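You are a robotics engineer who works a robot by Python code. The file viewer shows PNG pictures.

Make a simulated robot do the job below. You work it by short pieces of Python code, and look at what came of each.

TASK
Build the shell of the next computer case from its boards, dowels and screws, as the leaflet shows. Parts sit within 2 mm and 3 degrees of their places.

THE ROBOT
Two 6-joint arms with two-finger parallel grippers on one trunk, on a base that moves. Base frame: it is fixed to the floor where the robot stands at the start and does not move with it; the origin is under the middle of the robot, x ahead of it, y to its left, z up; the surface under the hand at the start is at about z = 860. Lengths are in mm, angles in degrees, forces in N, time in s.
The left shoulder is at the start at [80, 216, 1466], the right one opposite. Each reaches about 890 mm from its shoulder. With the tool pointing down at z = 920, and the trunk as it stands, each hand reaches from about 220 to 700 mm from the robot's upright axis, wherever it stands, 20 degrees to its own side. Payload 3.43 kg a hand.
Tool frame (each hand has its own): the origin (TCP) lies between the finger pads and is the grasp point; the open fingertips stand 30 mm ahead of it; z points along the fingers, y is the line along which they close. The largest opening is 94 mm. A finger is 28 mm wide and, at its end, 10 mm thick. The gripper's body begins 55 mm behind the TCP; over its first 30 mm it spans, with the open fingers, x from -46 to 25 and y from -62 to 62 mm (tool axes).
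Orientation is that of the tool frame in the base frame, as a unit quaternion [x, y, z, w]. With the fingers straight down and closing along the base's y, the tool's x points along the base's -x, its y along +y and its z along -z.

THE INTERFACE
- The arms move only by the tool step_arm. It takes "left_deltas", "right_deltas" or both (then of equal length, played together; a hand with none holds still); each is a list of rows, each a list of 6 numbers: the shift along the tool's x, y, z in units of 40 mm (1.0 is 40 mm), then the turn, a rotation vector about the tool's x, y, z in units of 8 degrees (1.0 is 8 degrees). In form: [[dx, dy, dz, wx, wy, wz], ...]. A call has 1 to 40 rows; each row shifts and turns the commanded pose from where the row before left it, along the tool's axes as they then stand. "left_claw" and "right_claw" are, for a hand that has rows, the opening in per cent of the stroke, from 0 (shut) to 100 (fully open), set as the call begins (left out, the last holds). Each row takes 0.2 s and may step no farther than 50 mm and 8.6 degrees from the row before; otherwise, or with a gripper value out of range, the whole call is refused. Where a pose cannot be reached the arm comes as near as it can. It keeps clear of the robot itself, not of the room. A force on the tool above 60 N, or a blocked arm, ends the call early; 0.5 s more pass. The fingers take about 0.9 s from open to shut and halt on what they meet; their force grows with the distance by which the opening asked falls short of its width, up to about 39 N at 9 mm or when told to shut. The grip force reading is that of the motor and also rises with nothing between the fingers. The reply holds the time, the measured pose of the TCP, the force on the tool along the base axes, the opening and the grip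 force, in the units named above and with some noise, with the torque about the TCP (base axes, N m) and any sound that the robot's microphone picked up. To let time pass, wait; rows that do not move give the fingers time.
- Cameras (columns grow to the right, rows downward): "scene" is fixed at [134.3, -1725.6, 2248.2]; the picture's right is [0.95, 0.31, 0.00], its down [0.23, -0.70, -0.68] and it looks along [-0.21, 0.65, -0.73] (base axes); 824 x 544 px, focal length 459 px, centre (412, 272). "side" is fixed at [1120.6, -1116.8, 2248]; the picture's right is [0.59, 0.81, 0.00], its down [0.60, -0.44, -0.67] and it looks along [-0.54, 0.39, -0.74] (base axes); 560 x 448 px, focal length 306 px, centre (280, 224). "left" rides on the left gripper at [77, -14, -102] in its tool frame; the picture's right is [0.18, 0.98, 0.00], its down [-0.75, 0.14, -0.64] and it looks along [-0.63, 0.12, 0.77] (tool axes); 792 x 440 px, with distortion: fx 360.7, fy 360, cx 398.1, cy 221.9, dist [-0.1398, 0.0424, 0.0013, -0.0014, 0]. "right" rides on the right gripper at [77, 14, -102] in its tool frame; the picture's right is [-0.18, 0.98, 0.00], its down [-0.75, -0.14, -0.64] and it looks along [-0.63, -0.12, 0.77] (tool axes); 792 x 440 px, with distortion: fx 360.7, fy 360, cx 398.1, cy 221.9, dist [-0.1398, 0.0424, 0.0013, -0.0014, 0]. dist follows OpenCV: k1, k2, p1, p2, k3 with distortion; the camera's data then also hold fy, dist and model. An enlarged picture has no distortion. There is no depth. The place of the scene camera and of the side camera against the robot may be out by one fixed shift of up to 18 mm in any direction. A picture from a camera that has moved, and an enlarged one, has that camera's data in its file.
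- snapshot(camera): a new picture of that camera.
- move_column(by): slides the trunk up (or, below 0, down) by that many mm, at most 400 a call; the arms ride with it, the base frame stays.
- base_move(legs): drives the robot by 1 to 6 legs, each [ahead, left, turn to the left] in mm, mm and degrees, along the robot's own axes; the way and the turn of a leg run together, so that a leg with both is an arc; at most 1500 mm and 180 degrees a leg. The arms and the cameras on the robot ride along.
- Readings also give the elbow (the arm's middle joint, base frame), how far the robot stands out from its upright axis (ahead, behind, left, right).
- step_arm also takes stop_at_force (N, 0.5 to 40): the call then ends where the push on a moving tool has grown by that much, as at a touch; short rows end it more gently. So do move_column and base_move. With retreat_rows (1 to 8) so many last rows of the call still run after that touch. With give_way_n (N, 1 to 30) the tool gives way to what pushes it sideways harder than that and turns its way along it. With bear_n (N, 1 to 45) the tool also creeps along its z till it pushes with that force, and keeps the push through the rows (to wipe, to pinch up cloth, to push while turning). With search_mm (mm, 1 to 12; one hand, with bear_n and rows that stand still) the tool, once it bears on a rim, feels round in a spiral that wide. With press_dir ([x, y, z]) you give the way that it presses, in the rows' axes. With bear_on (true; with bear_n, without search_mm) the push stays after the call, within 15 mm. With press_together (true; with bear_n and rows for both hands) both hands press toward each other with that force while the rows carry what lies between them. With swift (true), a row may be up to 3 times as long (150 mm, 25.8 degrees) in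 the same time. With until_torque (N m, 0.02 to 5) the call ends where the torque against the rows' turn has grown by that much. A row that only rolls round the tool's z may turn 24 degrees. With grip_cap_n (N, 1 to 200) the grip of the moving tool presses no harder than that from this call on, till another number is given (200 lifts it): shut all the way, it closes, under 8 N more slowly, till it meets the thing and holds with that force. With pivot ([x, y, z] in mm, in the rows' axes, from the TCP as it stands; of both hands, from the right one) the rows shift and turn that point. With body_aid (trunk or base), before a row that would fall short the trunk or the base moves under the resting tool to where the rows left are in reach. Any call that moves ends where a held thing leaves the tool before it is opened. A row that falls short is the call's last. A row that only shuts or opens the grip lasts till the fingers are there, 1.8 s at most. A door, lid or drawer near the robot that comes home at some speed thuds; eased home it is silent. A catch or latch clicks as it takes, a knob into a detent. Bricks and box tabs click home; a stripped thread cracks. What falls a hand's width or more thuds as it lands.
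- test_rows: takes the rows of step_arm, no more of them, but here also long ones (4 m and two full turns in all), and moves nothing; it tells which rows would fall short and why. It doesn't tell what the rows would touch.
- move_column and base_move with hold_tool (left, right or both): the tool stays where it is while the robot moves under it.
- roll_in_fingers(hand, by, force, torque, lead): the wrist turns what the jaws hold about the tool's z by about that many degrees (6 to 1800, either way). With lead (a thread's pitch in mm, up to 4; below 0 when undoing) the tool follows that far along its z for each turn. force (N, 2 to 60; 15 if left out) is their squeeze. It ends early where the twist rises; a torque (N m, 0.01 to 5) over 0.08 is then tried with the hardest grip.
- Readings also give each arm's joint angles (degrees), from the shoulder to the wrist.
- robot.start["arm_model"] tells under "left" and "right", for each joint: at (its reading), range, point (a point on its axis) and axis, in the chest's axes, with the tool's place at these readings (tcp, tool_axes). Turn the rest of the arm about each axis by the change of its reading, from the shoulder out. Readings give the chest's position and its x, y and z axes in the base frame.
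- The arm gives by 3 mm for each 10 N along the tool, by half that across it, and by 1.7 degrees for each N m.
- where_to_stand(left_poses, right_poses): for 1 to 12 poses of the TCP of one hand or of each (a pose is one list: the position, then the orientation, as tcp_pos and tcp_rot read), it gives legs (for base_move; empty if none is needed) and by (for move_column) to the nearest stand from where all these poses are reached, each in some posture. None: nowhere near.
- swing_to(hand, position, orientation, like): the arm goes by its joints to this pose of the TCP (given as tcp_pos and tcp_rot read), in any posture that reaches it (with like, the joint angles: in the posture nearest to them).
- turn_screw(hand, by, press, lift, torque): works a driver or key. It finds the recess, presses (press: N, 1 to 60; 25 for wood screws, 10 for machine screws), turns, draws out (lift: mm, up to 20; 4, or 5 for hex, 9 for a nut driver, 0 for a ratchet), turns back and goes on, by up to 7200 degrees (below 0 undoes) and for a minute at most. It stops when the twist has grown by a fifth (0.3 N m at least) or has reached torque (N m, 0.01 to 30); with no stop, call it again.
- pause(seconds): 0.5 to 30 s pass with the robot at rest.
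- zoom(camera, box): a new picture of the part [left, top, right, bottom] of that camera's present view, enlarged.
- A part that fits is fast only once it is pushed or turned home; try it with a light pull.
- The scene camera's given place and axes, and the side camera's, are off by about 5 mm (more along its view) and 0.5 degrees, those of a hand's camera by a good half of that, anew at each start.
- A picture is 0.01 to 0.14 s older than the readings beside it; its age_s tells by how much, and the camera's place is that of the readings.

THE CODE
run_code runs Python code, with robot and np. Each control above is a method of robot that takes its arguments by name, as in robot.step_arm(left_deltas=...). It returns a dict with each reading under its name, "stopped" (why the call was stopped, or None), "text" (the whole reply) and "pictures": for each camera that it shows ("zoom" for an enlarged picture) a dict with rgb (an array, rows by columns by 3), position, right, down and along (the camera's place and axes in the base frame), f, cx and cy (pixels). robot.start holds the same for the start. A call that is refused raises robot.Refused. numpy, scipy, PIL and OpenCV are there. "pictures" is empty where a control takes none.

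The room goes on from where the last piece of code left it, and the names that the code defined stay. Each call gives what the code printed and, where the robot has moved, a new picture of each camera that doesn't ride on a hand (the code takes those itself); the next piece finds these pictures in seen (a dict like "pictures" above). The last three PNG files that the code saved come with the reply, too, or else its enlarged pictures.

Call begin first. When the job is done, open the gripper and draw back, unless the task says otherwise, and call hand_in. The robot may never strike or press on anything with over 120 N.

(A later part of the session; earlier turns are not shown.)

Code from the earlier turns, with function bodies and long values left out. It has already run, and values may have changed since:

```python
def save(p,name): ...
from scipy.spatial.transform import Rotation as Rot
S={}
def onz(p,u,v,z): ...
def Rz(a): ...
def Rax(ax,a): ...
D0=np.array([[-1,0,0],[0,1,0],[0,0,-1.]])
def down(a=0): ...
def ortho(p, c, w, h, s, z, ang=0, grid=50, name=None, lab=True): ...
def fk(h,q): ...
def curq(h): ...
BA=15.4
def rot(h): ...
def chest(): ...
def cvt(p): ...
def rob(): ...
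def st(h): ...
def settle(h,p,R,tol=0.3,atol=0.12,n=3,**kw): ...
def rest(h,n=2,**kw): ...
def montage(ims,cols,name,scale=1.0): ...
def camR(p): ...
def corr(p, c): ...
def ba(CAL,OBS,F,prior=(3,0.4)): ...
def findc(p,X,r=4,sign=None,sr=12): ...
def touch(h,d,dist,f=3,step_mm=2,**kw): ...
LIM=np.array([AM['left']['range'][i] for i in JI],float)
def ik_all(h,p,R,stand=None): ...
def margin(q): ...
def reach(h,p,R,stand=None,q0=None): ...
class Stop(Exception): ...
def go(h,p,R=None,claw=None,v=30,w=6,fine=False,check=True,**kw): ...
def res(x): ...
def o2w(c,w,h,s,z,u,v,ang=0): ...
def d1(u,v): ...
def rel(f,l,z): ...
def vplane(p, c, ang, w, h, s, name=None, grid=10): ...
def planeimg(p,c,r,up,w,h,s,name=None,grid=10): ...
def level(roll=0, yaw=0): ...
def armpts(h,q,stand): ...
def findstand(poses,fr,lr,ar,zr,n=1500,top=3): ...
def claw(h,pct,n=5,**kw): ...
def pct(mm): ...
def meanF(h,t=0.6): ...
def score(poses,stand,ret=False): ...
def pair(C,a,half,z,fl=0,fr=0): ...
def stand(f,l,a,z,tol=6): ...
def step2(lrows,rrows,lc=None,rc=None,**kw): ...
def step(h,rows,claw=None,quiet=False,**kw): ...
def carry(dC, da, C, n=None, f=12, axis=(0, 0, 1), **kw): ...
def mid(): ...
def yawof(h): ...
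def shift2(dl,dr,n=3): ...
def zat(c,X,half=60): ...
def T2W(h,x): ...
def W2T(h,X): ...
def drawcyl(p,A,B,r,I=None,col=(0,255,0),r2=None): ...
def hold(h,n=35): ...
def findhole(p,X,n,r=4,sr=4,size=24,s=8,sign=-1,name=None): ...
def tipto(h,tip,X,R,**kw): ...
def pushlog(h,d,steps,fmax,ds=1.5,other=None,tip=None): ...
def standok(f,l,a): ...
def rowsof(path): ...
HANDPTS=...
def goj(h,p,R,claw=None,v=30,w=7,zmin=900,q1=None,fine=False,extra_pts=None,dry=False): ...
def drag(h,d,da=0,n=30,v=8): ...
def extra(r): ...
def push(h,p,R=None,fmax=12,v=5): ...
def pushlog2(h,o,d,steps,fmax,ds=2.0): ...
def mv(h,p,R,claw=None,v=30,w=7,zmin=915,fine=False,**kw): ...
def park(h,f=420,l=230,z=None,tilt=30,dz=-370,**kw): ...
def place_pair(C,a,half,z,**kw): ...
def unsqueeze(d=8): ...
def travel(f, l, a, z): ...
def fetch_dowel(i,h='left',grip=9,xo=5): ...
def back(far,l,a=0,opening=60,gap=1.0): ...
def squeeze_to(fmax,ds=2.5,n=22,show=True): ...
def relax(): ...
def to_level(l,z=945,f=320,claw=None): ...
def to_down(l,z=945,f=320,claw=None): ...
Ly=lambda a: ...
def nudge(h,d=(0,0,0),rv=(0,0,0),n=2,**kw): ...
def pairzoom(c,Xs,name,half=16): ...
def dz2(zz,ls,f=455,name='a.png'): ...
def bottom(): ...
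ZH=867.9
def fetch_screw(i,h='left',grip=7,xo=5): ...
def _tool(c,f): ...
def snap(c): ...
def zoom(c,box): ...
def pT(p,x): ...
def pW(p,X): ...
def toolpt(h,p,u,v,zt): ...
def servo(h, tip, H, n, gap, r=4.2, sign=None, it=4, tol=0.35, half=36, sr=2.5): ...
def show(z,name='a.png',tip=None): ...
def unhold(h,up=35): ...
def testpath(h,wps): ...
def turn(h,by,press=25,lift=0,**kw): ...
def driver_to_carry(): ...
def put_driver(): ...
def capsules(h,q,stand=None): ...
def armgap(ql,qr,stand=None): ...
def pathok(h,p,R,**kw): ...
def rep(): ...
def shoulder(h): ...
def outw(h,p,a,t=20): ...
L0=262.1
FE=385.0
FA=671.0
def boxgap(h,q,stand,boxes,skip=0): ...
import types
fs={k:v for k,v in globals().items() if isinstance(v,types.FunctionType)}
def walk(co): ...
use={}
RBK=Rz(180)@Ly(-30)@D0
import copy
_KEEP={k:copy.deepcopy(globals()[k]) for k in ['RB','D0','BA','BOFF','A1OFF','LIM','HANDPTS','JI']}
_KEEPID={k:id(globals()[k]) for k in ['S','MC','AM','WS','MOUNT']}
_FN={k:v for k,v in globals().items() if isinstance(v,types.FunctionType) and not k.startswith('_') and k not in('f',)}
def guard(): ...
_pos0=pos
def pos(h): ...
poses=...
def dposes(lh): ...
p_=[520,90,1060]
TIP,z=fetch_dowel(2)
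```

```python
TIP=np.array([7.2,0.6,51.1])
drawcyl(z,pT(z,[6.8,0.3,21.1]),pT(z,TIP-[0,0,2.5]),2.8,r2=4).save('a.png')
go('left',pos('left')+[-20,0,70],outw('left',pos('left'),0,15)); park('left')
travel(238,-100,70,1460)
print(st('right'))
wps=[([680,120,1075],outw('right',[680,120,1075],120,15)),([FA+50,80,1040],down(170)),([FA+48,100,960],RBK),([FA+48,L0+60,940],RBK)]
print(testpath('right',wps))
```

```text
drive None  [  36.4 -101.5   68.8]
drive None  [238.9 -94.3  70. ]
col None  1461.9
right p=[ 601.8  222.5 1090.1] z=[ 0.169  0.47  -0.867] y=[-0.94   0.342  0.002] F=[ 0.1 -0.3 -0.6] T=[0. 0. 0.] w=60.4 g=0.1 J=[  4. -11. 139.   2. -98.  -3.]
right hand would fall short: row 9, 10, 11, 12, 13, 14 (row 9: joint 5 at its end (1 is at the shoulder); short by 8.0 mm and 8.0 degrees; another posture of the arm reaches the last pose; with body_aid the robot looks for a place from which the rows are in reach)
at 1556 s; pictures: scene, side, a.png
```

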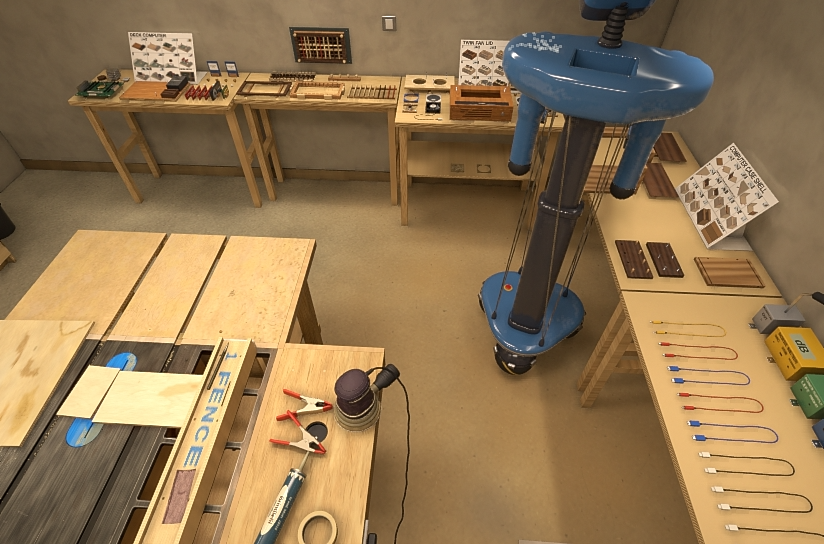

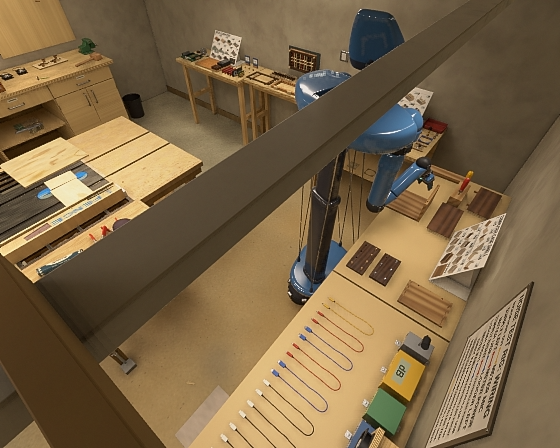

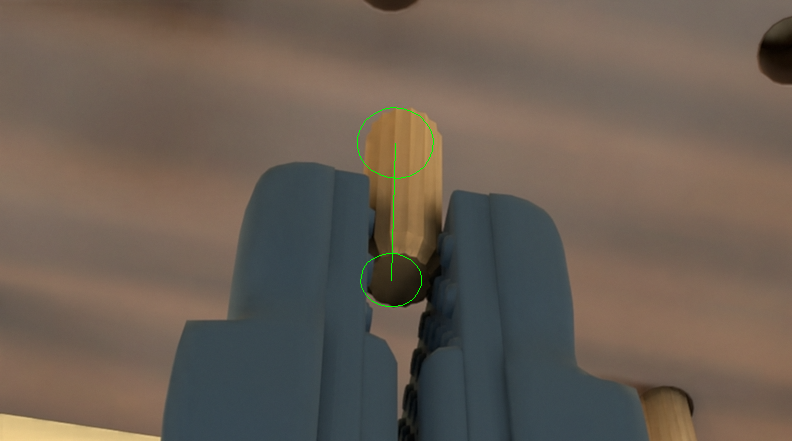

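```python
print(LIM,HANDPTS.tolist())
import time; t0=time.time()
for i in range(200): capsules('right',curq('right'))
print((time.time()-t0)/200)
print({k:(v if not isinstance(v,(list,dict)) or len(str(v))<200 else '...') for k,v in S.items()})
```

```text
[[-107.  107.]
 [ -66.  124.]
 [   2.  147.]
 [-164.  164.]
 [-115.  115.]
 [-172.  172.]] [[14, 57, 30], [14, -57, 30], [-14, 57, 30], [-14, -57, 30], [25, 62, -55], [25, -62, -55], [-46, 62, -55], [-46, -62, -55], [95, 55, -95], [95, -55, -95]]
0.0002764546871185303
{'stopped': None, 't': 1556.4, 'left_tcp_pos': [60.2, 406.9, 1092.0], 'left_tcp_rot': [-0.656, 0.708, 0.176, 0.191], 'left_wrist_force': [0.0, -0.2, -0.1], 'left_wrist_torque': [0.02, -0.01, 0.03], 'left_width': 6.2, 'left_grasp_force': 39.3, 'left_joint angles': [3.7, -11.4, 0.0, 140.4, 1.9, -98.9, -2.7], 'left_elbow': [47.6, 31.8, 1098.6], 'right_tcp_pos': [521.1, 374.3, 1090.1], 'right_tcp_rot': [-0.655, 0.71, 0.176, 0.189], 'right_wrist_force': [0.2, -0.3, -0.6], 'right_wrist_torque': [0.0, 0.0, 0.0], 'right_width': 60.4, 'right_grasp_force': 0.1, 'right_joint angles': [3.8, -11.0, 0.0, 139.4, 1.9, -98.5, -2.8], 'right_elbow': [471.9, 2.6, 1097.6], 'trunk travel left (down, up)': [-791.0, 49.0], 'robot x, y, heading': [255.1, -27.6, 85.4], 'stands out': [448.0, 405.0, 379.0, 354.0], 'chest position': [255.9, -28.2, 1461.9], 'chest axes': [[0.0789, 0.9969, 0.0], [-0.9969, 0.0789, -0.0003], [-0.0003, 0.0, 1.0]], 'arm_model': '...', 'right hand out of reach, approached as far as the arm can': "row 19 (row 19: the arm would meet the robot's body; short by 24.0 mm and 4.0 degrees)", "right joints allow a turn about the tool's z of": [170.0, -170.0], "left joints allow a turn about the tool's z of": [170.0, -170.0], 'left_mean force': [-0.01, -0.11, 0.03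], 'right_mean force': [0.05, 0.12, -0.13], 'stopped in row 15 (right hand)': "the force on the tool changed by as much as was asked; the commanded pose now lies on the row's line, as far along as the tool got", 'stopped in row 11 (left hand)': "the force on the tool changed by as much as was asked; the commanded pose now lies on the row's line, as far along as the tool got", 'stopped in row 3 (left hand)': "the force on the tool changed by as much as was asked; the commanded pose now lies on the row's line, as far along as the tool got", 'right_still pressing with': 45, 'the left tool went since the first touch': [11.2, 3.3, -0.4], 'stopped in row 5 (left hand)': 'it sank and bears again, or is held from two sides; the commanded pose is now the measured one', 'stopped in row 10 (right hand)': "the force on the tool changed by as much as was asked; the commanded pose now lies on the row's line, as far along as the tool got", 'stops so far': '1, the hardest at 79 N', 'stopped in row 7 (right hand)': 'the force on the tool passed its limit at 79 N (the readings are from after the stop); the commanded pose is now the measured one', '_stops': 'stops so far: 1, the hardest at 79 N', 'stopped in row 7 (left hand)': "the force on the tool changed by as much as was asked; the commanded pose now lies on the row's line, as far along as the tool got", 'stopped in row 8 (left hand)': "the force on the tool changed by as much as was asked; the commanded pose now lies on the row's line, as far along as the tool got", 'stopped in row 10 (left hand)': "the force on the tool changed by as much as was asked; the commanded pose now lies on the row's line, as far along as the tool got", 'stopped in row 11 (right hand)': "the force on the tool changed by as much as was asked; the commanded pose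 now lies on the row's line, as far along as the tool got", 'stopped in row 13 (right hand)': "the force on the tool changed by as much as was asked; the commanded pose now lies on the row's line, as far along as the tool got", 'stopped in row 12 (left hand)': "the force on the tool changed by as much as was asked; the commanded pose now lies on the row's line, as far along as the tool got", 'stopped in row 22 (left hand)': "the force on the tool changed by as much as was asked; the commanded pose now lies on the row's line, as far along as the tool got", 'left hand out of reach, approached as far as the arm can': "row 3 (row 3: the arm would meet the robot's body; short by 9.0 mm and 6.0 degrees)", 'turned': 859.0}
at 1556 s; pictures: none, as the robot has not moved
```

```python
WORLD={}
def box(name,f0,f1,l0,l1,z0,z1,yaw=0): WORLD[name]=(np.array([(f0+f1)/2,(l0+l1)/2,(z0+z1)/2]),np.array([abs(f1-f0)/2,abs(l1-l0)/2,abs(z1-z0)/2]),Rz(yaw))
box('bench',447,1050,-2000,752,780,860.3); box('wall',1050,1200,-2000,2000,0,2500)
box('leaflet_lo',862,1050,-232,144,860,980); box('leaflet_hi',890,1050,-232,144,980,1165)
box('block',751,824,414,604,860,931); box('red',768,802,450,485,931,1058); box('yellow',769,803,535,569,931,1062)
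box('panel1',722,857,122,400,860,881); box('panel2',850,1012,418,702,860,881)
box('trays',475,720,-420,-185,860,897); box('rails',475,777,660,734,860,891); box('sideB',790,1011,-432,-281,860,876)
box('ltable',-1500,600,785,1400,780,1000); box('ltable2',-1500,600,1050,1400,780,1200); box('boxes',830,1050,-2000,-500,860,1020)
box('base',FE,FA,L0-110,L0+110,860,875.5); box('sideA',FA-15,FA,L0-110,L0+110,860,1010.5)
HELD={'left':None,'right':None}
def spheres(h,q,cC=None,wd=None):
    c,C=chest() if cC is None else cC
    p,R,pts=fk(h,q); P_=C@p+c; R_=C@R; sh,el,wr=[C@pts[i]+c for i in(1,2,4)]
    sg=-1 if h=='left' else 1; wd=S[h+'_width'] if wd is None else wd
    loc=[(0,0,-160,46),(0,0,-122,46)]+[(x,y,-76,23) for x in(-25,4) for y in(-42,-14,14,42)]+[(85,sg*14+y,-112,23) for y in(-28,0,28)]+[(50,sg*14,-125,22)]
    loc+=[(x,s*(wd/2+(5 if z>5 else 9)),z,8 if z>5 else 11) for x in(-7,7) for s in(-1,1) for z in(-42,-20,2,14,23)]
    if HELD[h] is not None: loc+=list(HELD[h])
    loc=np.array(loc,float)
    X=np.vstack([sh+(el-sh)*np.linspace(0.3,1,5)[:,None],el+(wr-el)*np.linspace(0,1,7)[:,None],P_+loc[:,:3]@R_.T])
    r=np.r_[[62]*5,[52]*7,loc[:,3]]
    body=min(np.hypot(x[0]+20,x[1]) for x in (pts[2],(pts[2]+pts[4])/2,pts[4],(pts[4]+p)/2,p))-215
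    return X,r,body,P_,R_
def clear(h,q,cC=None,other=None,skip=(),who=False,wd=None):
    X,r,body,P_,R_=spheres(h,q,cC,wd); best=(body+25,'body')
    for k,(c,hs,Rb) in WORLD.items():
        if k in skip: continue
        D=np.abs((X-c)@Rb)-hs; d=(np.linalg.norm(np.maximum(D,0),axis=1)+np.minimum(D.max(1),0)-r).min()
        if d<best[0]: best=(d,k)
    if other is not None:
        d=(np.linalg.norm(X[:,None]-other[0][None],axis=2)-r[:,None]-other[1][None]).min()-8
        if d<best[0]: best=(d,'arm')
    return best if who else best[0]
def qnow(h): return min(ik_all(h,pos(h),rot(h)),key=lambda q:np.abs(q-curq(h)).sum())
def planq(h,p,R,mg=18,skip=(),q1=None,wd=None,seed=0,tmax=6,keep=None):
    cC=chest(); o='right' if h=='left' else 'left'; oth=spheres(o,curq(o),cC)[:2]
    q0=qnow(h)
    if q1 is None:
        qs=[q for q in ik_all(h,p,R) if margin(q)>0.5 and q[4]*q0[4]>0]
        if not qs: raise Stop(f'{h} cannot reach {np.round(p)} {[q.round() for q in ik_all(h,p,R)]}')
        q1=min(qs,key=lambda q:np.abs(q-q0).sum())
    cl=lambda q:clear(h,q,cC,oth,skip,wd=wd); c0,c1=cl(q0),cl(q1)
    if c1<-1: raise Stop(f'{h} goal collides {clear(h,q1,cC,oth,skip,True,wd)}')
    Wt=np.array([8,8,6,3,3,1.5]); m0=min(2,margin(q0)-0.1,margin(q1)-0.1); s5=min(12,abs(q0[4])-1,abs(q1[4])-1)
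    def ok(q):
        if margin(q)<m0 or q[4]*np.sign(q0[4])<s5: return False
        need=min(mg,c0-1.5+0.12*np.linalg.norm((q-q0)*Wt),c1-1.5+0.12*np.linalg.norm((q-q1)*Wt))
        if keep is not None and not keep(cC[1]@fk(h,q)[1]): return False
        return cl(q)>=need
    def seg(a,b):
        n=max(1,int(np.linalg.norm((b-a)*Wt)/9)); ts=np.linspace(0,1,n+1)[1:]
        return all(ok(a+(b-a)*t) for t in np.r_[ts[::6],ts])
    # 1: straight line of the tool
    p0,R0=pos(h),rot(h); rv=Rot.from_matrix(R0.T@R).as_rotvec(); n=max(2,int(max(np.linalg.norm(p-p0)/8,np.degrees(np.linalg.norm(rv))/2))); path=[q0]
    for t in np.linspace(0,1,n+1)[1:]:
        qs=ik_all(h,p0+(p-p0)*t,R0@Rot.from_rotvec(rv*t).as_matrix())
        if not qs: path=None;break
        q=min(qs,key=lambda x:np.abs(x-path[-1]).sum())
        if np.abs(q-path[-1]).max()>14 or not ok(q): path=None;break
        path.append(q)
    if path is not None and np.abs(path[-1]-q1).max()<2: return path,'line'
    if seg(q0,q1): return [q0,q1],'joint'
    rng=np.random.default_rng(seed); t0=time.time(); best=None
    L=lambda P_:sum(np.linalg.norm((b-a)*Wt) for a,b in zip(P_[:-1],P_[1:]))
    while time.time()-t0<tmax:
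        k=rng.integers(1,4); sg_=rng.choice([8,16,30])
        P_=[q0]+[q0+(q1-q0)*t+rng.normal(size=6)*sg_*np.array([1,1,1.3,1,1,1]) for t in np.sort(rng.random(k))]+[q1]
        if best is not None:
            if rng.random()<0.8: P_=[q0]+[q+rng.normal(size=6)*rng.choice([2,6]) for q in best[1:-1]]+[q1]
            if L(P_)>L(best)-3: continue
        if all(ok(q) for q in P_[1:-1]) and all(seg(a,b) for a,b in zip(P_[:-1],P_[1:])):
            if best is None: t0=max(t0,time.time()-tmax+1.5) if False else time.time()-tmax+1.5
            best=P_
    if best is None: raise Stop(f'{h}: no path; start {clear(h,q0,cC,oth,skip,True,wd)} goal {clear(h,q1,cC,oth,skip,True,wd)}')
    return best,'via%d'%(len(best)-2)
def pgo(h,p,R,claw=None,v=28,w=7,mg=18,skip=(),fine=False,dry=False,q1=None,keep=None,tmax=8):
    p=np.array(p,float); wd=None if claw is None else max(S[h+'_width'],claw*0.94)
    P_,kind=planq(h,p,R,mg,skip,q1,wd,keep=keep,tmax=tmax); c,C=chest()
    dense=[P_[0]]
    for a,b in zip(P_[:-1],P_[1:]):
        n=max(1,int(np.abs(b-a).max()/0.7)); dense+=[a+(b-a)*t for t in np.linspace(0,1,n+1)[1:]]
    T_=[(lambda a,b,_:(C@a+c,C@b))(*fk(h,q)) for q in dense]
    cost=np.r_[0,np.cumsum([max(np.linalg.norm(b[0]-a[0])/v,np.degrees(Rot.from_matrix(a[1].T@b[1]).magnitude())/w,np.abs(q2-q_).max()/10) for a,b,q_,q2 in zip(T_[:-1],T_[1:],dense[:-1],dense[1:])])]
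    n=max(1,int(np.ceil(cost[-1]*1.1))); u=np.linspace(0,1,n+1); 
    if n>=3: u=np.r_[0,np.linspace(0.5/n,1-0.5/n,n),1]
    e0=pos(h)-T_[0][0]; e1=p-T_[-1][0]; dq=np.array(dense); path=[]
    for t in u:
        q=np.array([np.interp(t*cost[-1],cost,dq[:,j]) for j in range(6)]); a,b,_=fk(h,q); path.append((C@a+c+e0*(1-t)+e1*t,C@b))
    path[0]=(pos(h),rot(h)); path[-1]=(p,R); rows=rowsof(path)
    X=np.array([a for a,b in path]); info=f'  {h} {kind} {len(rows)} rows, tcp box {X.min(0).round()} {X.max(0).round()}'
    tx=robot.test_rows(**{h+'_deltas':rows[:40]})['text']
    if 'every row is in reach' not in tx: raise Stop(info+' '+tx)
    if dry or kind!='line': print(info)
    if dry: return
    for i in range(0,len(rows),40):
        r=step(h,rows[i:i+40],claw)
        if r['stopped']: raise Stop(r['stopped'])
        if 'out of reach' in r['text']: raise Stop('out of reach')
    if np.linalg.norm(pos(h)-p)>8: raise Stop(f'{h} ended at {pos(h)}')
    if fine: settle(h,p,R,tol=0.8 if fine is True else fine,atol=0.35,n=5)
t0=time.time(); pgo('right',[FA+48,L0+60,945],RBK,dry=True); print(time.time()-t0)
HELD['left']=[(7,0,40,6),(7,0,48,5)]
t0=time.time(); pgo('left',[FE-95,L0+60,900],level(0),dry=True); print(time.time()-t0)
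```

```text
right via1 22 rows, tcp box [602. 222. 945.] [ 748.  358. 1090.]
2.332221746444702
  left joint 20 rows, tcp box [166. 315. 900.] [ 295.  376. 1092.]
0.33797574043273926
at 1556 s; pictures: scene, side
```

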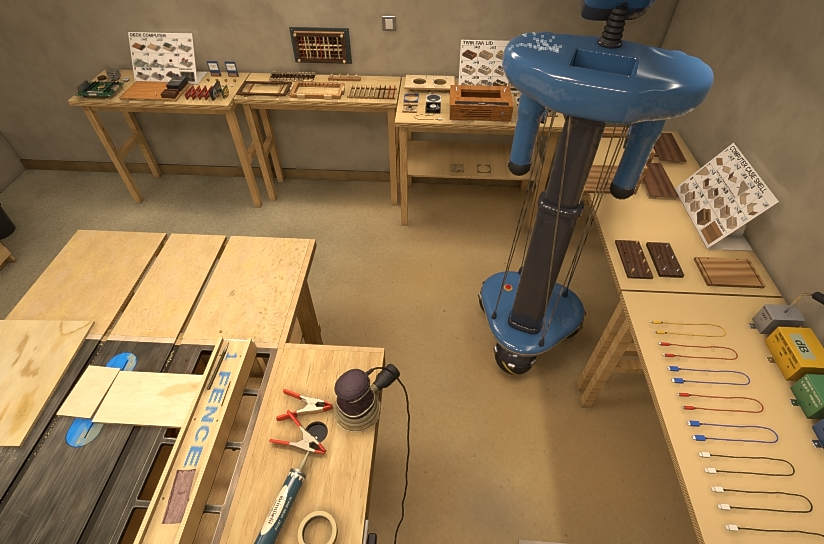

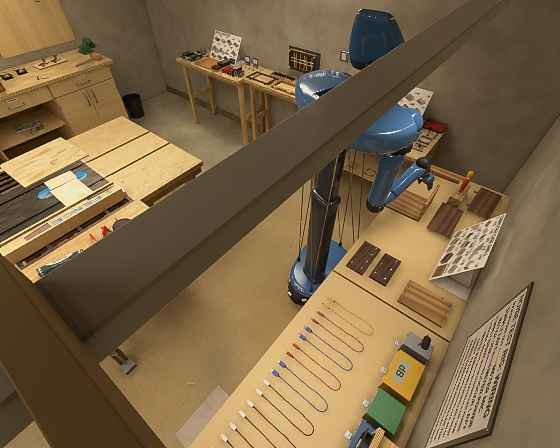

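```python
LH=L0+60
pgo('right',[FA+48,LH,945],RBK,v=22)
go('right',[FA+35,LH,915],RBK,v=10,fine=1.2); go('right',[FA+33,LH,897.5],RBK,v=5,stop_at_force=4); print(st('right'))
pr=snap('right'); save(pr,'b.png')
pgo('left',[FE-95,LH,885],level(0))
TIP=np.array([7.2,1.2,51.1])
tipto('left',TIP,[FE-14,LH,ZH],level(0),v=12); rest('left',2)
H=np.array([FE,LH,ZH]); z=zat('left',H,50); X,rr,I=findhole(z,H,[-1,0,0],r=4,sr=4,sign=None); print(X,rr); z['I']=I; show(z,'a.png',TIP)
```

```text
right via1 24 rows, tcp box [602. 222. 945.] [ 748.  358. 1090.]
right p=[707.1 323.4 897.8] z=[-0.492 -0.002 -0.87 ] y=[-0.001 -1.     0.002] F=[-0.2  0.3  0.6] T=[-0.03 -0.   -0.01] w=60.4 g=0.1 J=[  19.   34.   44.   23.  -97. -130.]
  left joint 21 rows, tcp box [166. 315. 885.] [ 295.  376. 1092.]
[385.    322.863 868.511] 3.960427779299213
at 1574 s; pictures: scene, side, b.png, a.png
```

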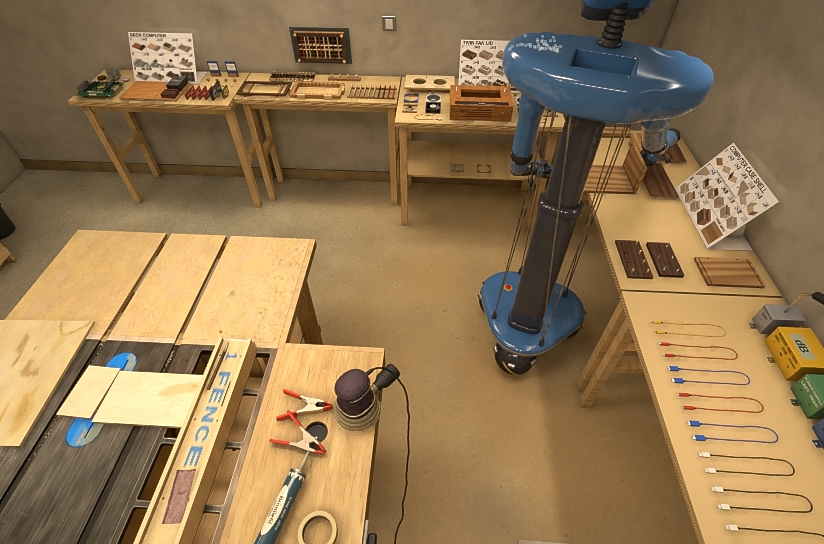

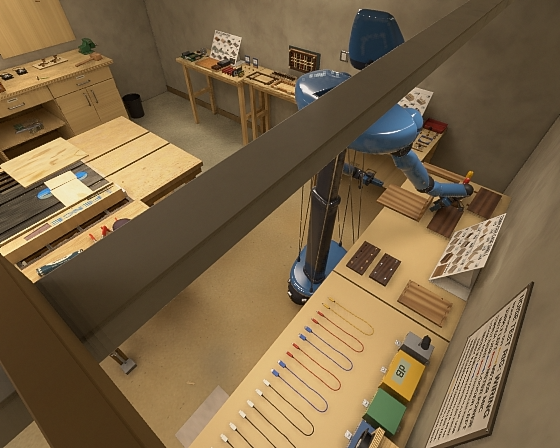

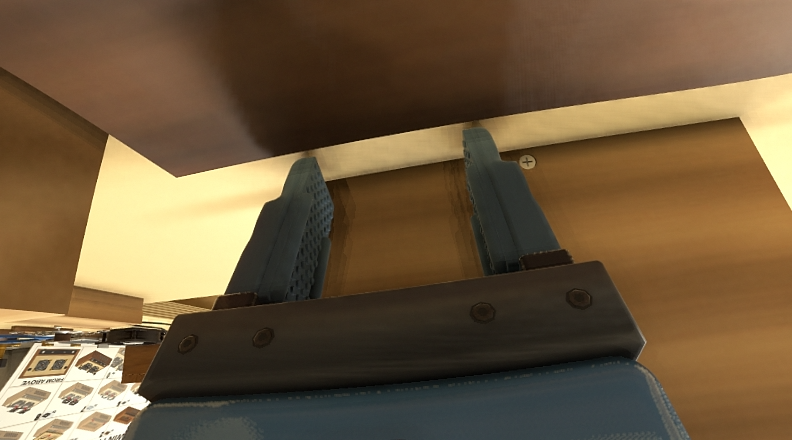

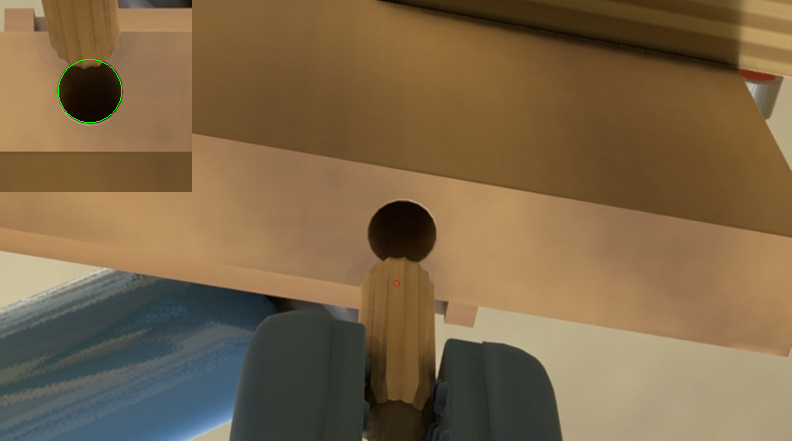

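```python
touch('right',[-1,0,0],13,f=2.0,step_mm=1); print(st('right'))
H=np.array([384.2,322.9,ZH]); z,ok=servo('left',TIP,H,[-1,0,0],9,r=4,it=3); show(z,'a.png',TIP)
if ok:
    touch('left',[1,0,0],12,f=3,step_mm=1); print(T2W('left',TIP).round(1),st('left'))
    r=step('left',[[0]*6]*5,bear_n=17,search_mm=3); print(T2W('left',TIP).round(1),st('left')); print(st('right'))
    z=zat('left',H,50); show(z,'b.png')
```

```text
>> stopped in row 10 (right hand): touch
right p=[697.9 321.4 897.1] z=[-0.492 -0.002 -0.87 ] y=[-0.001 -1.     0.002] F=[0.4 0.4 0.2] T=[ 0.02  0.03 -0.01] w=60.4 g=0.0 J=[  18.   32.   47.   23.  -98. -129.]
   servo [6.53 0.67 0.87] 3.98
   servo [1.7  0.5  0.01] 3.98
   servo [0.06 0.18 0.41] 3.96
  >> stopped in row 12 (left hand): touch
[385.1 323.1 865.5] left p=[334.  322.  872.4] z=[ 1.    -0.002  0.005] y=[0.002 1.    0.005] F=[0.2 1.3 0.3] T=[0.02 0.03 0.  ] w=6.2 g=39.0 J=[   6.    2.   49.   99.  -80. -130.]
  >> the left tool went since the first touch: [7.8, 2.3, 0.7] | stopped in row 5 (left hand): it sank and bears again, or is held from two sides; the commanded pose is now the measured one
[397.5 323.5 868.7] left p=[346.5 322.3 876.6] z=[ 1.    -0.002 -0.013] y=[0.002 1.    0.007] F=[-0.3 -0.3  1.5] T=[-0.03  0.02  0.02] w=6.2 g=39.4 J=[   4.    2.   51.   99.  -77. -129.]
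right p=[701.4 322.1 898.4] z=[-0.484  0.006 -0.875] y=[-0.007 -1.    -0.003] F=[1.6 0.4 0.4] T=[ 0.04 -0.    0.04] w=60.4 g=0.1 J=[  19.   32.   47.   23.  -98. -129.]
at 1586 s; pictures: scene, side, a.png, b.png
```

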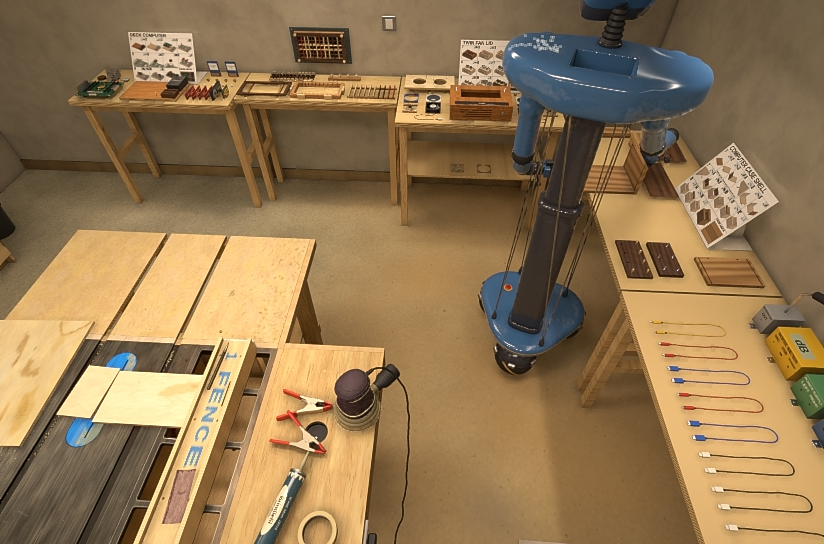

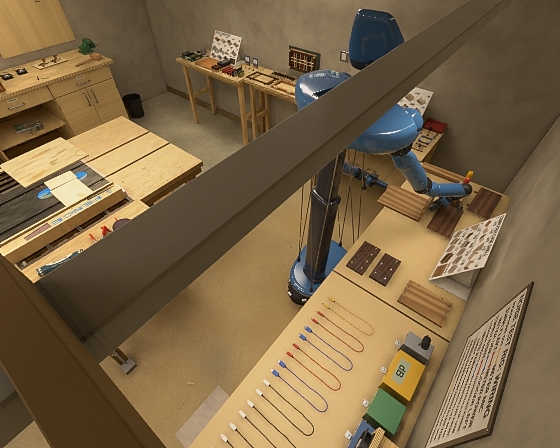

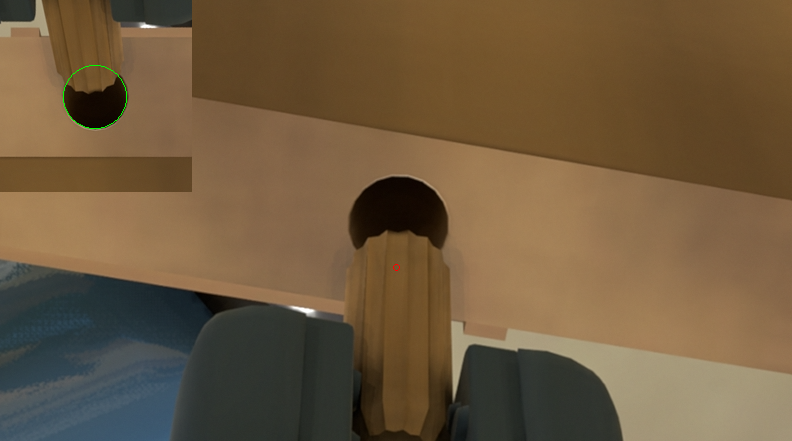

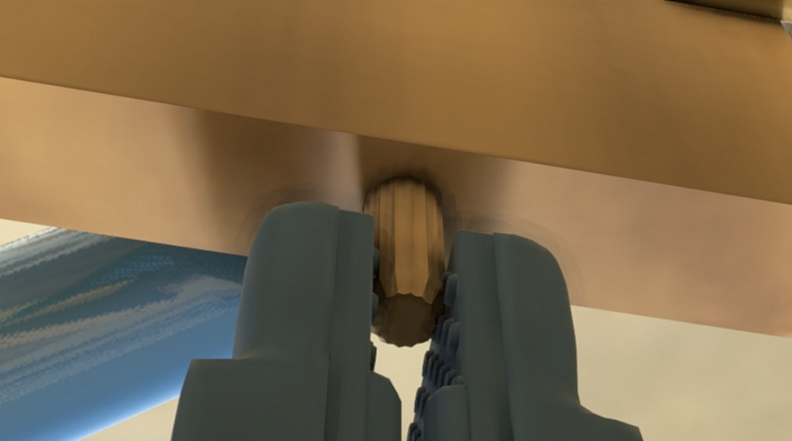

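```python
def dowel_home(lh,fmax=50):
    claw('left',pct(24),4); HELD['left']=None
    p0=pos('left'); go('left',[p0[0]-22,lh,ZH+1],level(0),v=8); claw('left',0,4)
    go('left',[p0[0]-16,lh,ZH+0.3],level(0),v=4,fine=0.7)
    z0=zat('left',T2W('left',[0,0,45]),50)
    touch('left',[1,0,0],14,f=4,step_mm=1); print(st('left'))
    log=squeeze_to(fmax,ds=2.5,n=26); print(st('left')); print(st('right'))
    relax(); go('left',pos('left')+[-14,0,0],level(0),v=6); claw('left',pct(30),4)
    z1=zat('left',T2W('left',[0,0,50]),50); montage([z0,z1],2,'a.png'); return z1
z1=dowel_home(323.0); print(st('right'))
```

```text
>> stopped in row 11 (left hand): touch
left p=[338.  322.9 868.1] z=[1.    0.006 0.004] y=[-0.006  1.    -0.001] F=[-1.3  0.3  0.4] T=[0.01 0.01 0.01] w=0.2 g=28.8 J=[   6.    3.   46.  100.  -79. -131.]
force,gap [(8, 321.9), (12, 323.8), (17, 322.3), (18, 321.4), (22, 320.5), (23, 318.5), (27, 317.6), (30, 316.1), (33, 313.1), (37, 312.6), (40, 311.2), (43, 309.4), (46, 309.8), (50, 307.6)]
left p=[356.8 319.8 865.1] z=[1.    0.017 0.009] y=[-0.017  1.    -0.006] F=[-50.    0.3   2.1] T=[ 0.05 -0.19  0.  ] w=0.2 g=28.7 J=[   2.    4.   44.  104.  -76. -133.]
right p=[704.1 324.6 906.1] z=[-0.439  0.011 -0.898] y=[-0.007 -1.    -0.009] F=[46.6 -1.5 -1.2] T=[-0.03 -1.    0.41] w=60.2 g=0.0 J=[  18.   31.   52.   21.  -98. -128.]
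right p=[701.6 322.7 899.9] z=[-0.484  0.004 -0.875] y=[-0.006 -1.    -0.002] F=[ 3.   0.  -0.8] T=[-0.03 -0.06  0.04] w=60.1 g=0.0 J=[  18.   32.   48.   23.  -98. -129.]
at 1615 s; pictures: scene, side, a.png
```

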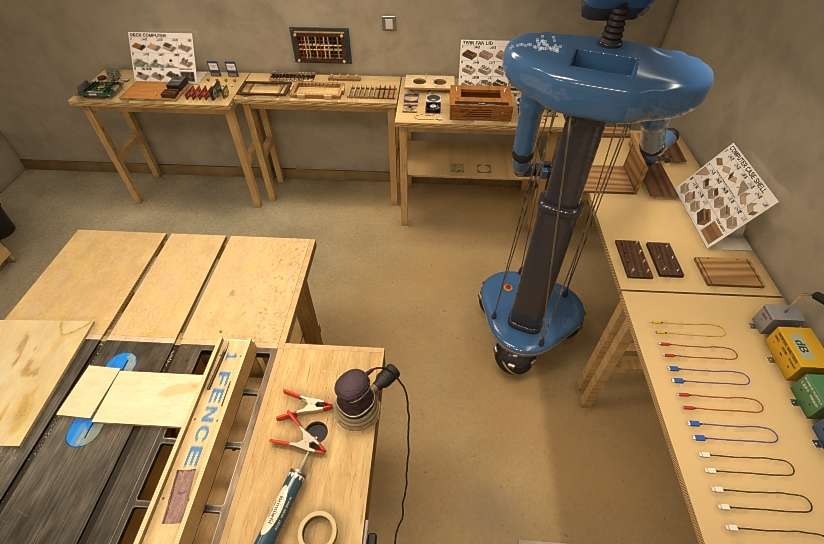

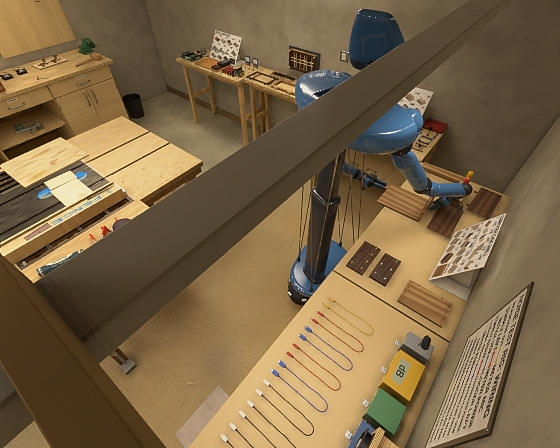

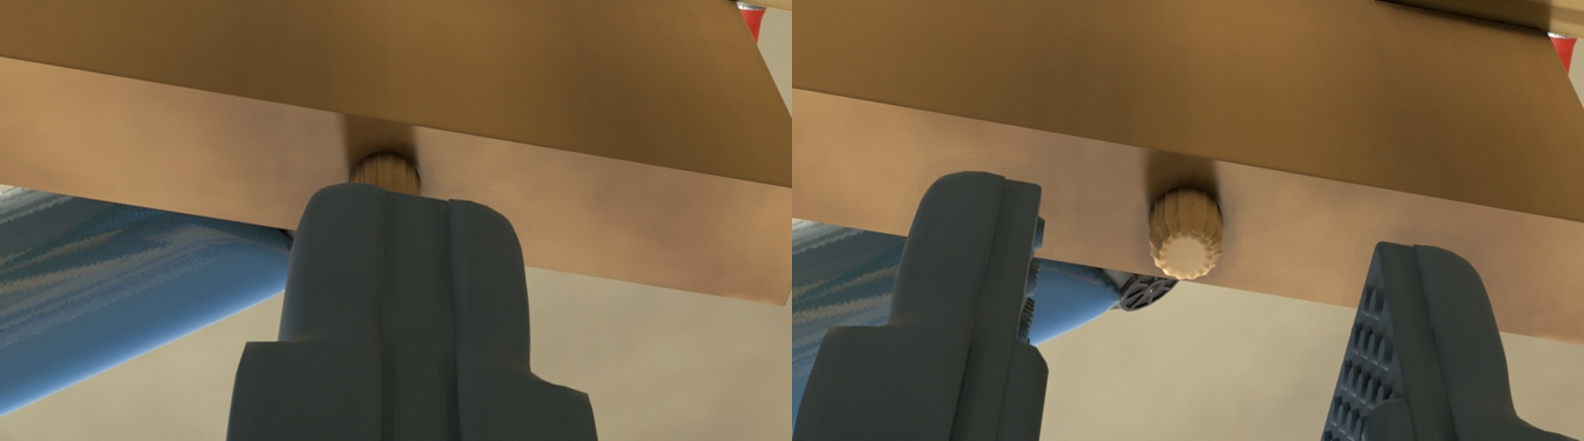

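```python
def protr(z1,lh,name='b.png'):
    # picture of the horizontal plane through the dowel axis and of the planes of the board's faces
    ims=[ortho(z1,[FE,lh],30,40,14,zz,grid=2,lab=False) for zz in(860.3,867.9,875.5)]
    montage(ims,3,name)
for nm,(u,v,zz) in dict(low=(394,154.5,860.3),low2=(200,121.5,860.3),up=(340,268.5,875.5),up2=(520,297,875.5),end=(394,256,867.9)).items(): print(nm,onz(z1,u,v,zz).round(1))
save(z1,'b.png')
```

```text
low [386.7 318.7 860.3]
low2 [386.7 298.1 860.3]
up [388.  315.2 875.5]
up2 [388.1 336.1 875.5]
end [378.8 320.2 867.9]
at 1615 s; pictures: b.png
```

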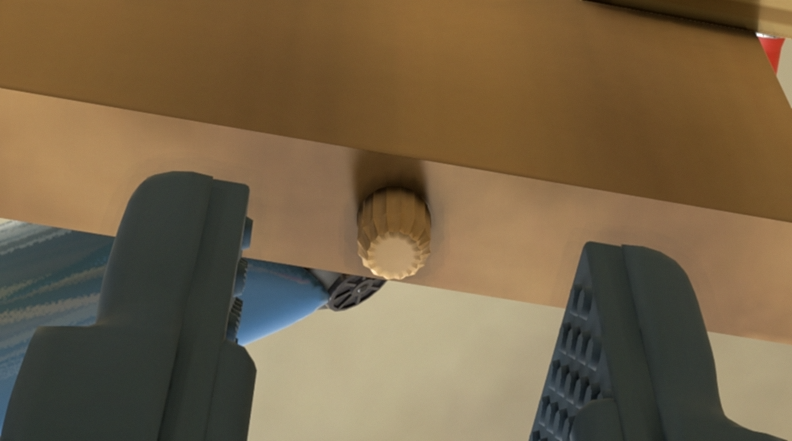

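```python
claw('left',0,4); go('left',[344,320.2,ZH+1.5],level(0),v=4,fine=0.7)
touch('left',[1,0,0],10,f=4,step_mm=1); print(st('left'))
log=squeeze_to(51.5,ds=2.5,n=26); print(st('left')); print(st('right'))
relax(); go('left',pos('left')+[-14,0,0],level(0),v=6); claw('left',pct(30),4)
z1=zat('left',T2W('left',[0,0,50]),50); save(z1,'a.png')
```

```text
Traceback (most recent call last):
  File "code127", line 16, in pathok
    ok,m,q=_pathok0(h,p,R,**kw)
           ~~~~~~~~^^^^^^^^^^^^
  File "code24", line 8, in pathok
    p0=pos(h) if p0 is None else np.array(p0,float); R0=rot(h) if R0 is None else R0; q=curq(h) if q0 is None else q0
       ~~~^^^
  File "code148", line 13, in pos
    def pos(h): guard(); return _pos0(h)
                ~~~~~^^
  File "code148", line 11, in guard
    for k in _FN: assert callable(globals()[k]),'overwritten '+k
                         ~~~~~~~~^^^^^^^^^^^^^^
AssertionError: overwritten v
at 1617 s; pictures: scene, side
```

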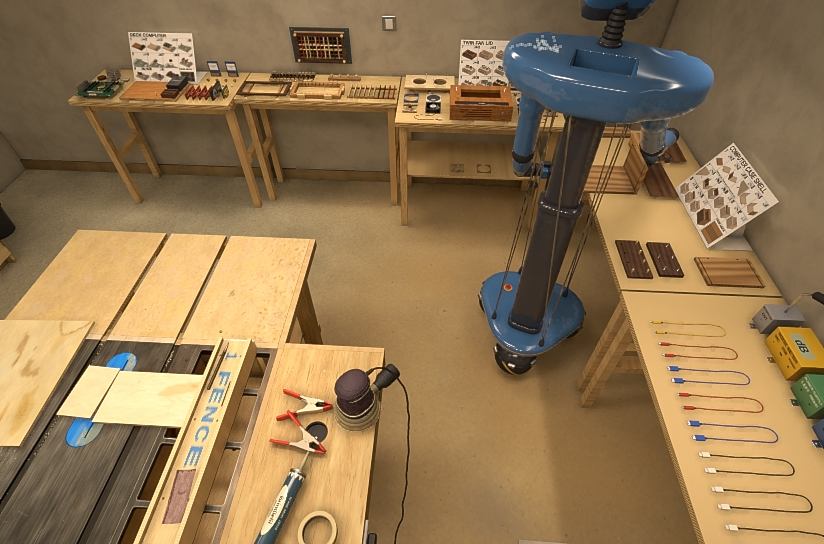

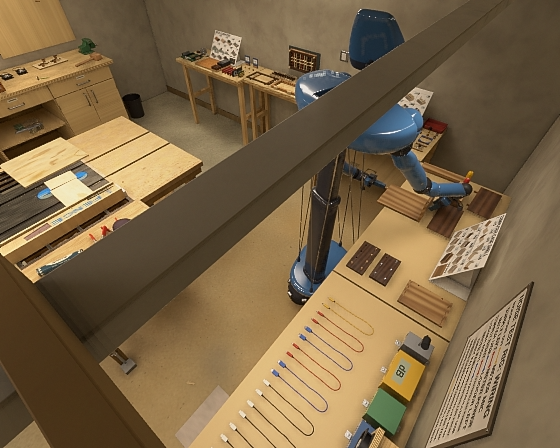

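```python
_FN={k:x for k,x in _FN.items() if callable(globals()[k]) and (len(k)>1)}; print(sorted(_FN))
go('left',[344,320.2,ZH+1.5],level(0),v=4,fine=0.7)
touch('left',[1,0,0],10,f=4,step_mm=1); print(st('left'))
log=squeeze_to(51.5,ds=2.5,n=26); print(st('left')); print(st('right'))
relax(); go('left',pos('left')+[-14,0,0],level(0),v=6); claw('left',pct(30),4)
z1=zat('left',T2W('left',[0,0,50]),50); save(z1,'a.png')
```

```text
['Ly', 'Rax', 'Rz', 'Rzy', 'T2W', 'W2T', 'armgap', 'armpts', 'ba', 'back', 'bottom', 'boxgap', 'camR', 'capsules', 'carry', 'chest', 'circ', 'claw', 'column', 'corr', 'curq', 'cvt', 'd1', 'down', 'drag', 'drawcyl', 'drive', 'driver_to_carry', 'dz2', 'extra', 'fetch_dowel', 'fetch_screw', 'findc', 'findhole', 'findstand', 'fk', 'force', 'go', 'goj', 'goto', 'hold', 'ik_all', 'least_squares', 'level', 'margin', 'meanF', 'mid', 'mkrows', 'montage', 'mp', 'mv', 'nudge', 'o2w', 'onplane', 'onz', 'ortho', 'outw', 'pT', 'pW', 'pair', 'pairzoom', 'park', 'patch', 'patch2w', 'pathok', 'pct', 'place_pair', 'planeimg', 'pos', 'proj', 'push', 'pushlog', 'pushlog2', 'put_driver', 'ray', 'reach', 'rel', 'relax', 'rep', 'res', 'rest', 'rob', 'rot', 'rowsof', 'save', 'score', 'servo', 'settle', 'shift2', 'shoulder', 'show', 'snap', 'squeeze_to', 'st', 'stand', 'standok', 'step', 'step2', 'test', 'testpath', 'tipto', 'to_down', 'to_level', 'toolpt', 'torq', 'touch', 'travel', 'tri', 'turn', 'unhold', 'unsqueeze', 'upd', 'vplane', 'walk', 'yawof', 'zat', 'zoom', 'zsave']
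  >> stopped in row 10 (left hand): touch
left p=[351.7 318.8 868.4] z=[ 1.    -0.001  0.001] y=[0.001 1.    0.004] F=[-0.2 -0.  -0.2] T=[-0.03  0.02  0.  ] w=0.3 g=30.0 J=[   3.    3.   47.  101.  -77. -132.]
force,gap [(7, 308.3), (12, 308.3), (16, 308.2), (21, 308.2), (26, 307.3), (31, 306.7), (35, 309.1), (39, 307.8), (43, 309.1), (48, 308.2), (54, 307.4)]
left p=[359.  321.2 868.6] z=[1.    0.011 0.004] y=[-0.011  1.     0.001] F=[-53.6   2.1   6.5] T=[-0.02 -0.11  0.1 ] w=0.3 g=30.6 J=[   1.    4.   46.  103.  -76. -132.]
right p=[706.  323.8 907.7] z=[-0.437  0.013 -0.899] y=[-0.01 -1.   -0.01] F=[47.4 -1.1  0. ] T=[-0.06 -1.05  0.16] w=60.1 g=0.0 J=[  18.   31.   52.   21.  -98. -128.]
at 1636 s; pictures: scene, side, a.png
```

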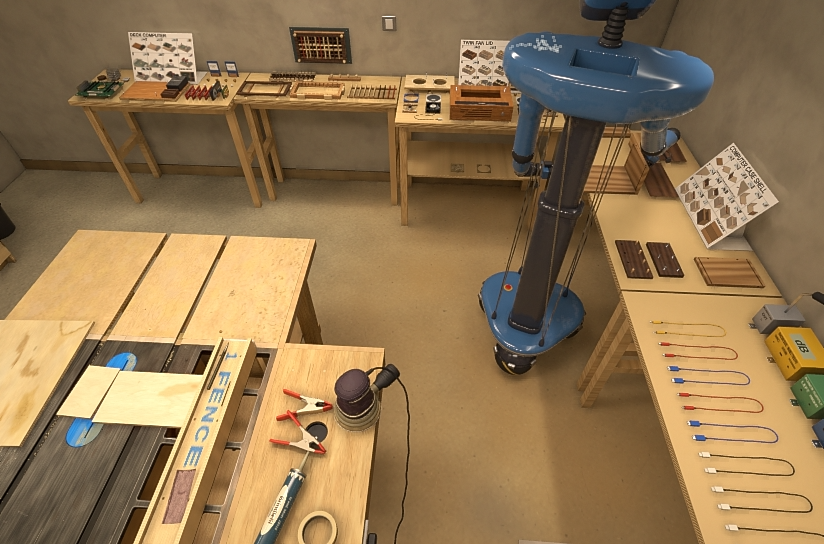

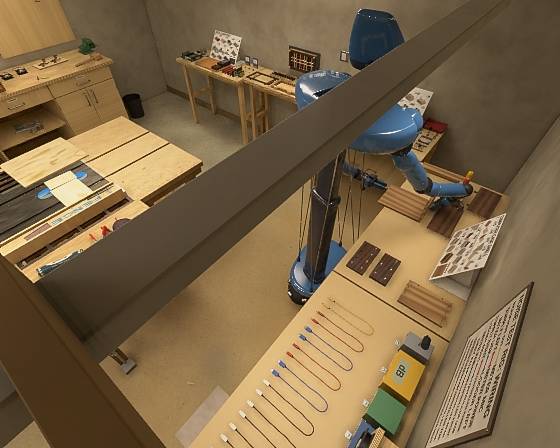

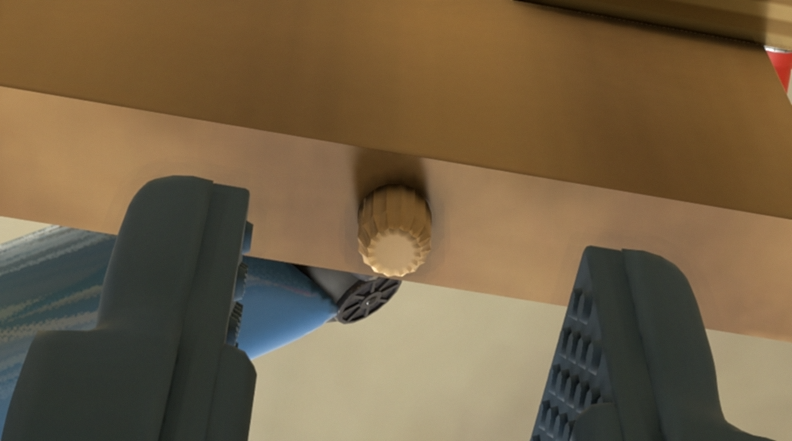

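```python
for nm,(uu,vv,zz) in dict(low=(394,153,860.3),up=(340,268,875.5),end=(394,254,867.9)).items(): print(nm,onz(z1,uu,vv,zz).round(1))
def setcase(fe,l0):
    global FE,FA,L0
    FE,FA,L0=fe,fe+286,l0
    box('base',FE-8,FA,L0-110,L0+110,860,875.5); box('sideA',FA-15,FA,L0-110,L0+110,860,1010.5)
def parkpose(h,f=420,l=230,tilt=30,dz=-370):
    return rel(f,(1 if h=='left' else -1)*l,S['chest position'][2]+dz),Rz(rob()[2])@Rax([0,1,0],-tilt)@D0
def ppark(h,**kw): pgo(h,*parkpose(h),**kw)
go('left',pos('left')+[-35,0,5],level(0),v=12)
go('right',pos('right')+[5,0,5],v=4); go('right',[FA+52,pos('right')[1],945],RBK,v=12)
pl=snap('left'); ortho(pl,[420,290],300,120,3,860.3,name='a.png')
setcase(390,260)
ppark('right',v=22); ppark('left')
travel(30,-520,0,1470)
TIP,z=fetch_dowel(3); print(TIP)
```

```text
low [393.2 318.4 860.3]
up [394.1 314.7 875.5]
end [385.1 319.8 867.9]
  right via2 31 rows, tcp box [598. 222. 947.] [ 758.  320. 1123.]
  left joint 21 rows, tcp box [166. 313. 874.] [ 309.  379. 1090.]
col None  1469.7
drive None  [ 30.5 -95.4  70. ]
drive None  [  23.9 -511.8   -0.6]
drive None  [  29.7 -521.3    0.1]
dowel seen [ 504.537 -381.773  890.3  ] 2.8464007190886327
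left p=[ 509.3 -382.1  911.3] z=[ 0.01   0.001 -1.   ] y=[0.002 1.    0.001] F=[-0.   1.4  0.5] T=[ 0.    0.   -0.02] w=6.2 g=39.2 J=[-11.   8.  89.  -0. -96.  11.] [ 5.003  0.277 20.95 ]
[ 5.003  0.    50.95 ]
at 1675 s; pictures: scene, side, a.png
```

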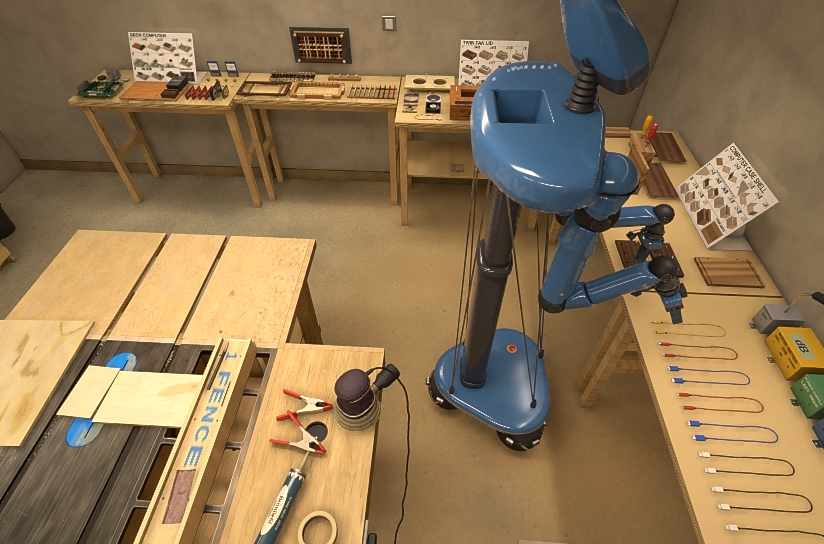

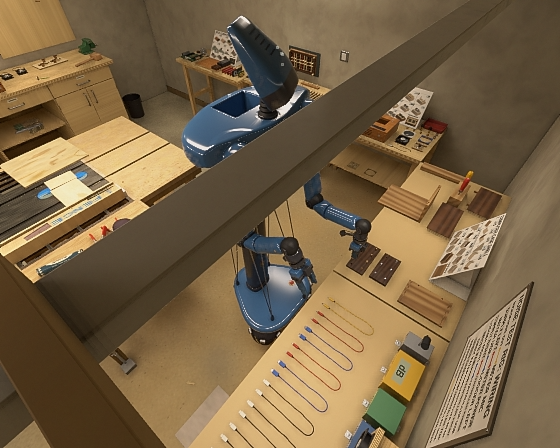

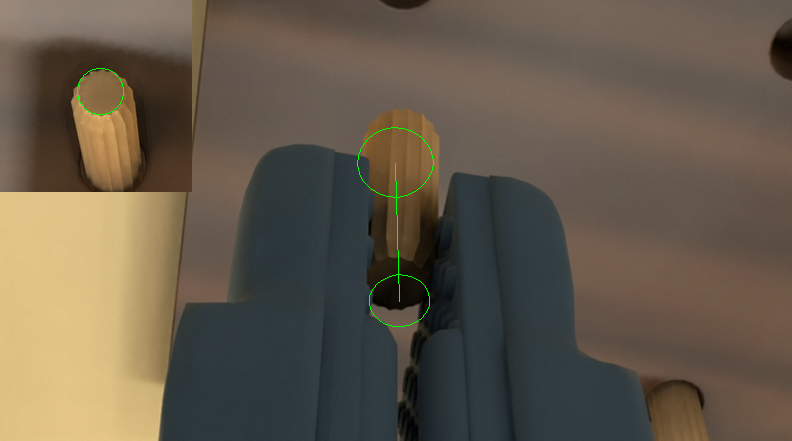

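```python
TIP=np.array([6.9,1.0,51.0])
J=drawcyl(z,pT(z,[6.6,0.6,21.0]),pT(z,TIP-[0,0,2.5]),2.8,r2=4); 
montage([J,ortho(pl,[420,290],260,140,3,860.3)],2,'a.png')
HELD['left']=[(7,0,40,6),(7,0,48,5)]
setcase(393.6,260)
go('left',pos('left')+[-20,0,70],outw('left',pos('left'),0,15)); ppark('left')
travel(238,-205,70,1460)
pgo('right',[770,70,960],Rz(90)@Ly(-25)@D0,v=22)
pr=snap('right'); save(pr,'b.png'); ortho(pr,[810,220],330,260,3,876,name='c.png')
```

```text
drive None  [  32.3 -200.7   70.1]
drive None  [ 241.8 -211.5   69.7]
col None  1461.6
at 1690 s; pictures: scene, side, a.png, b.png, c.png
```

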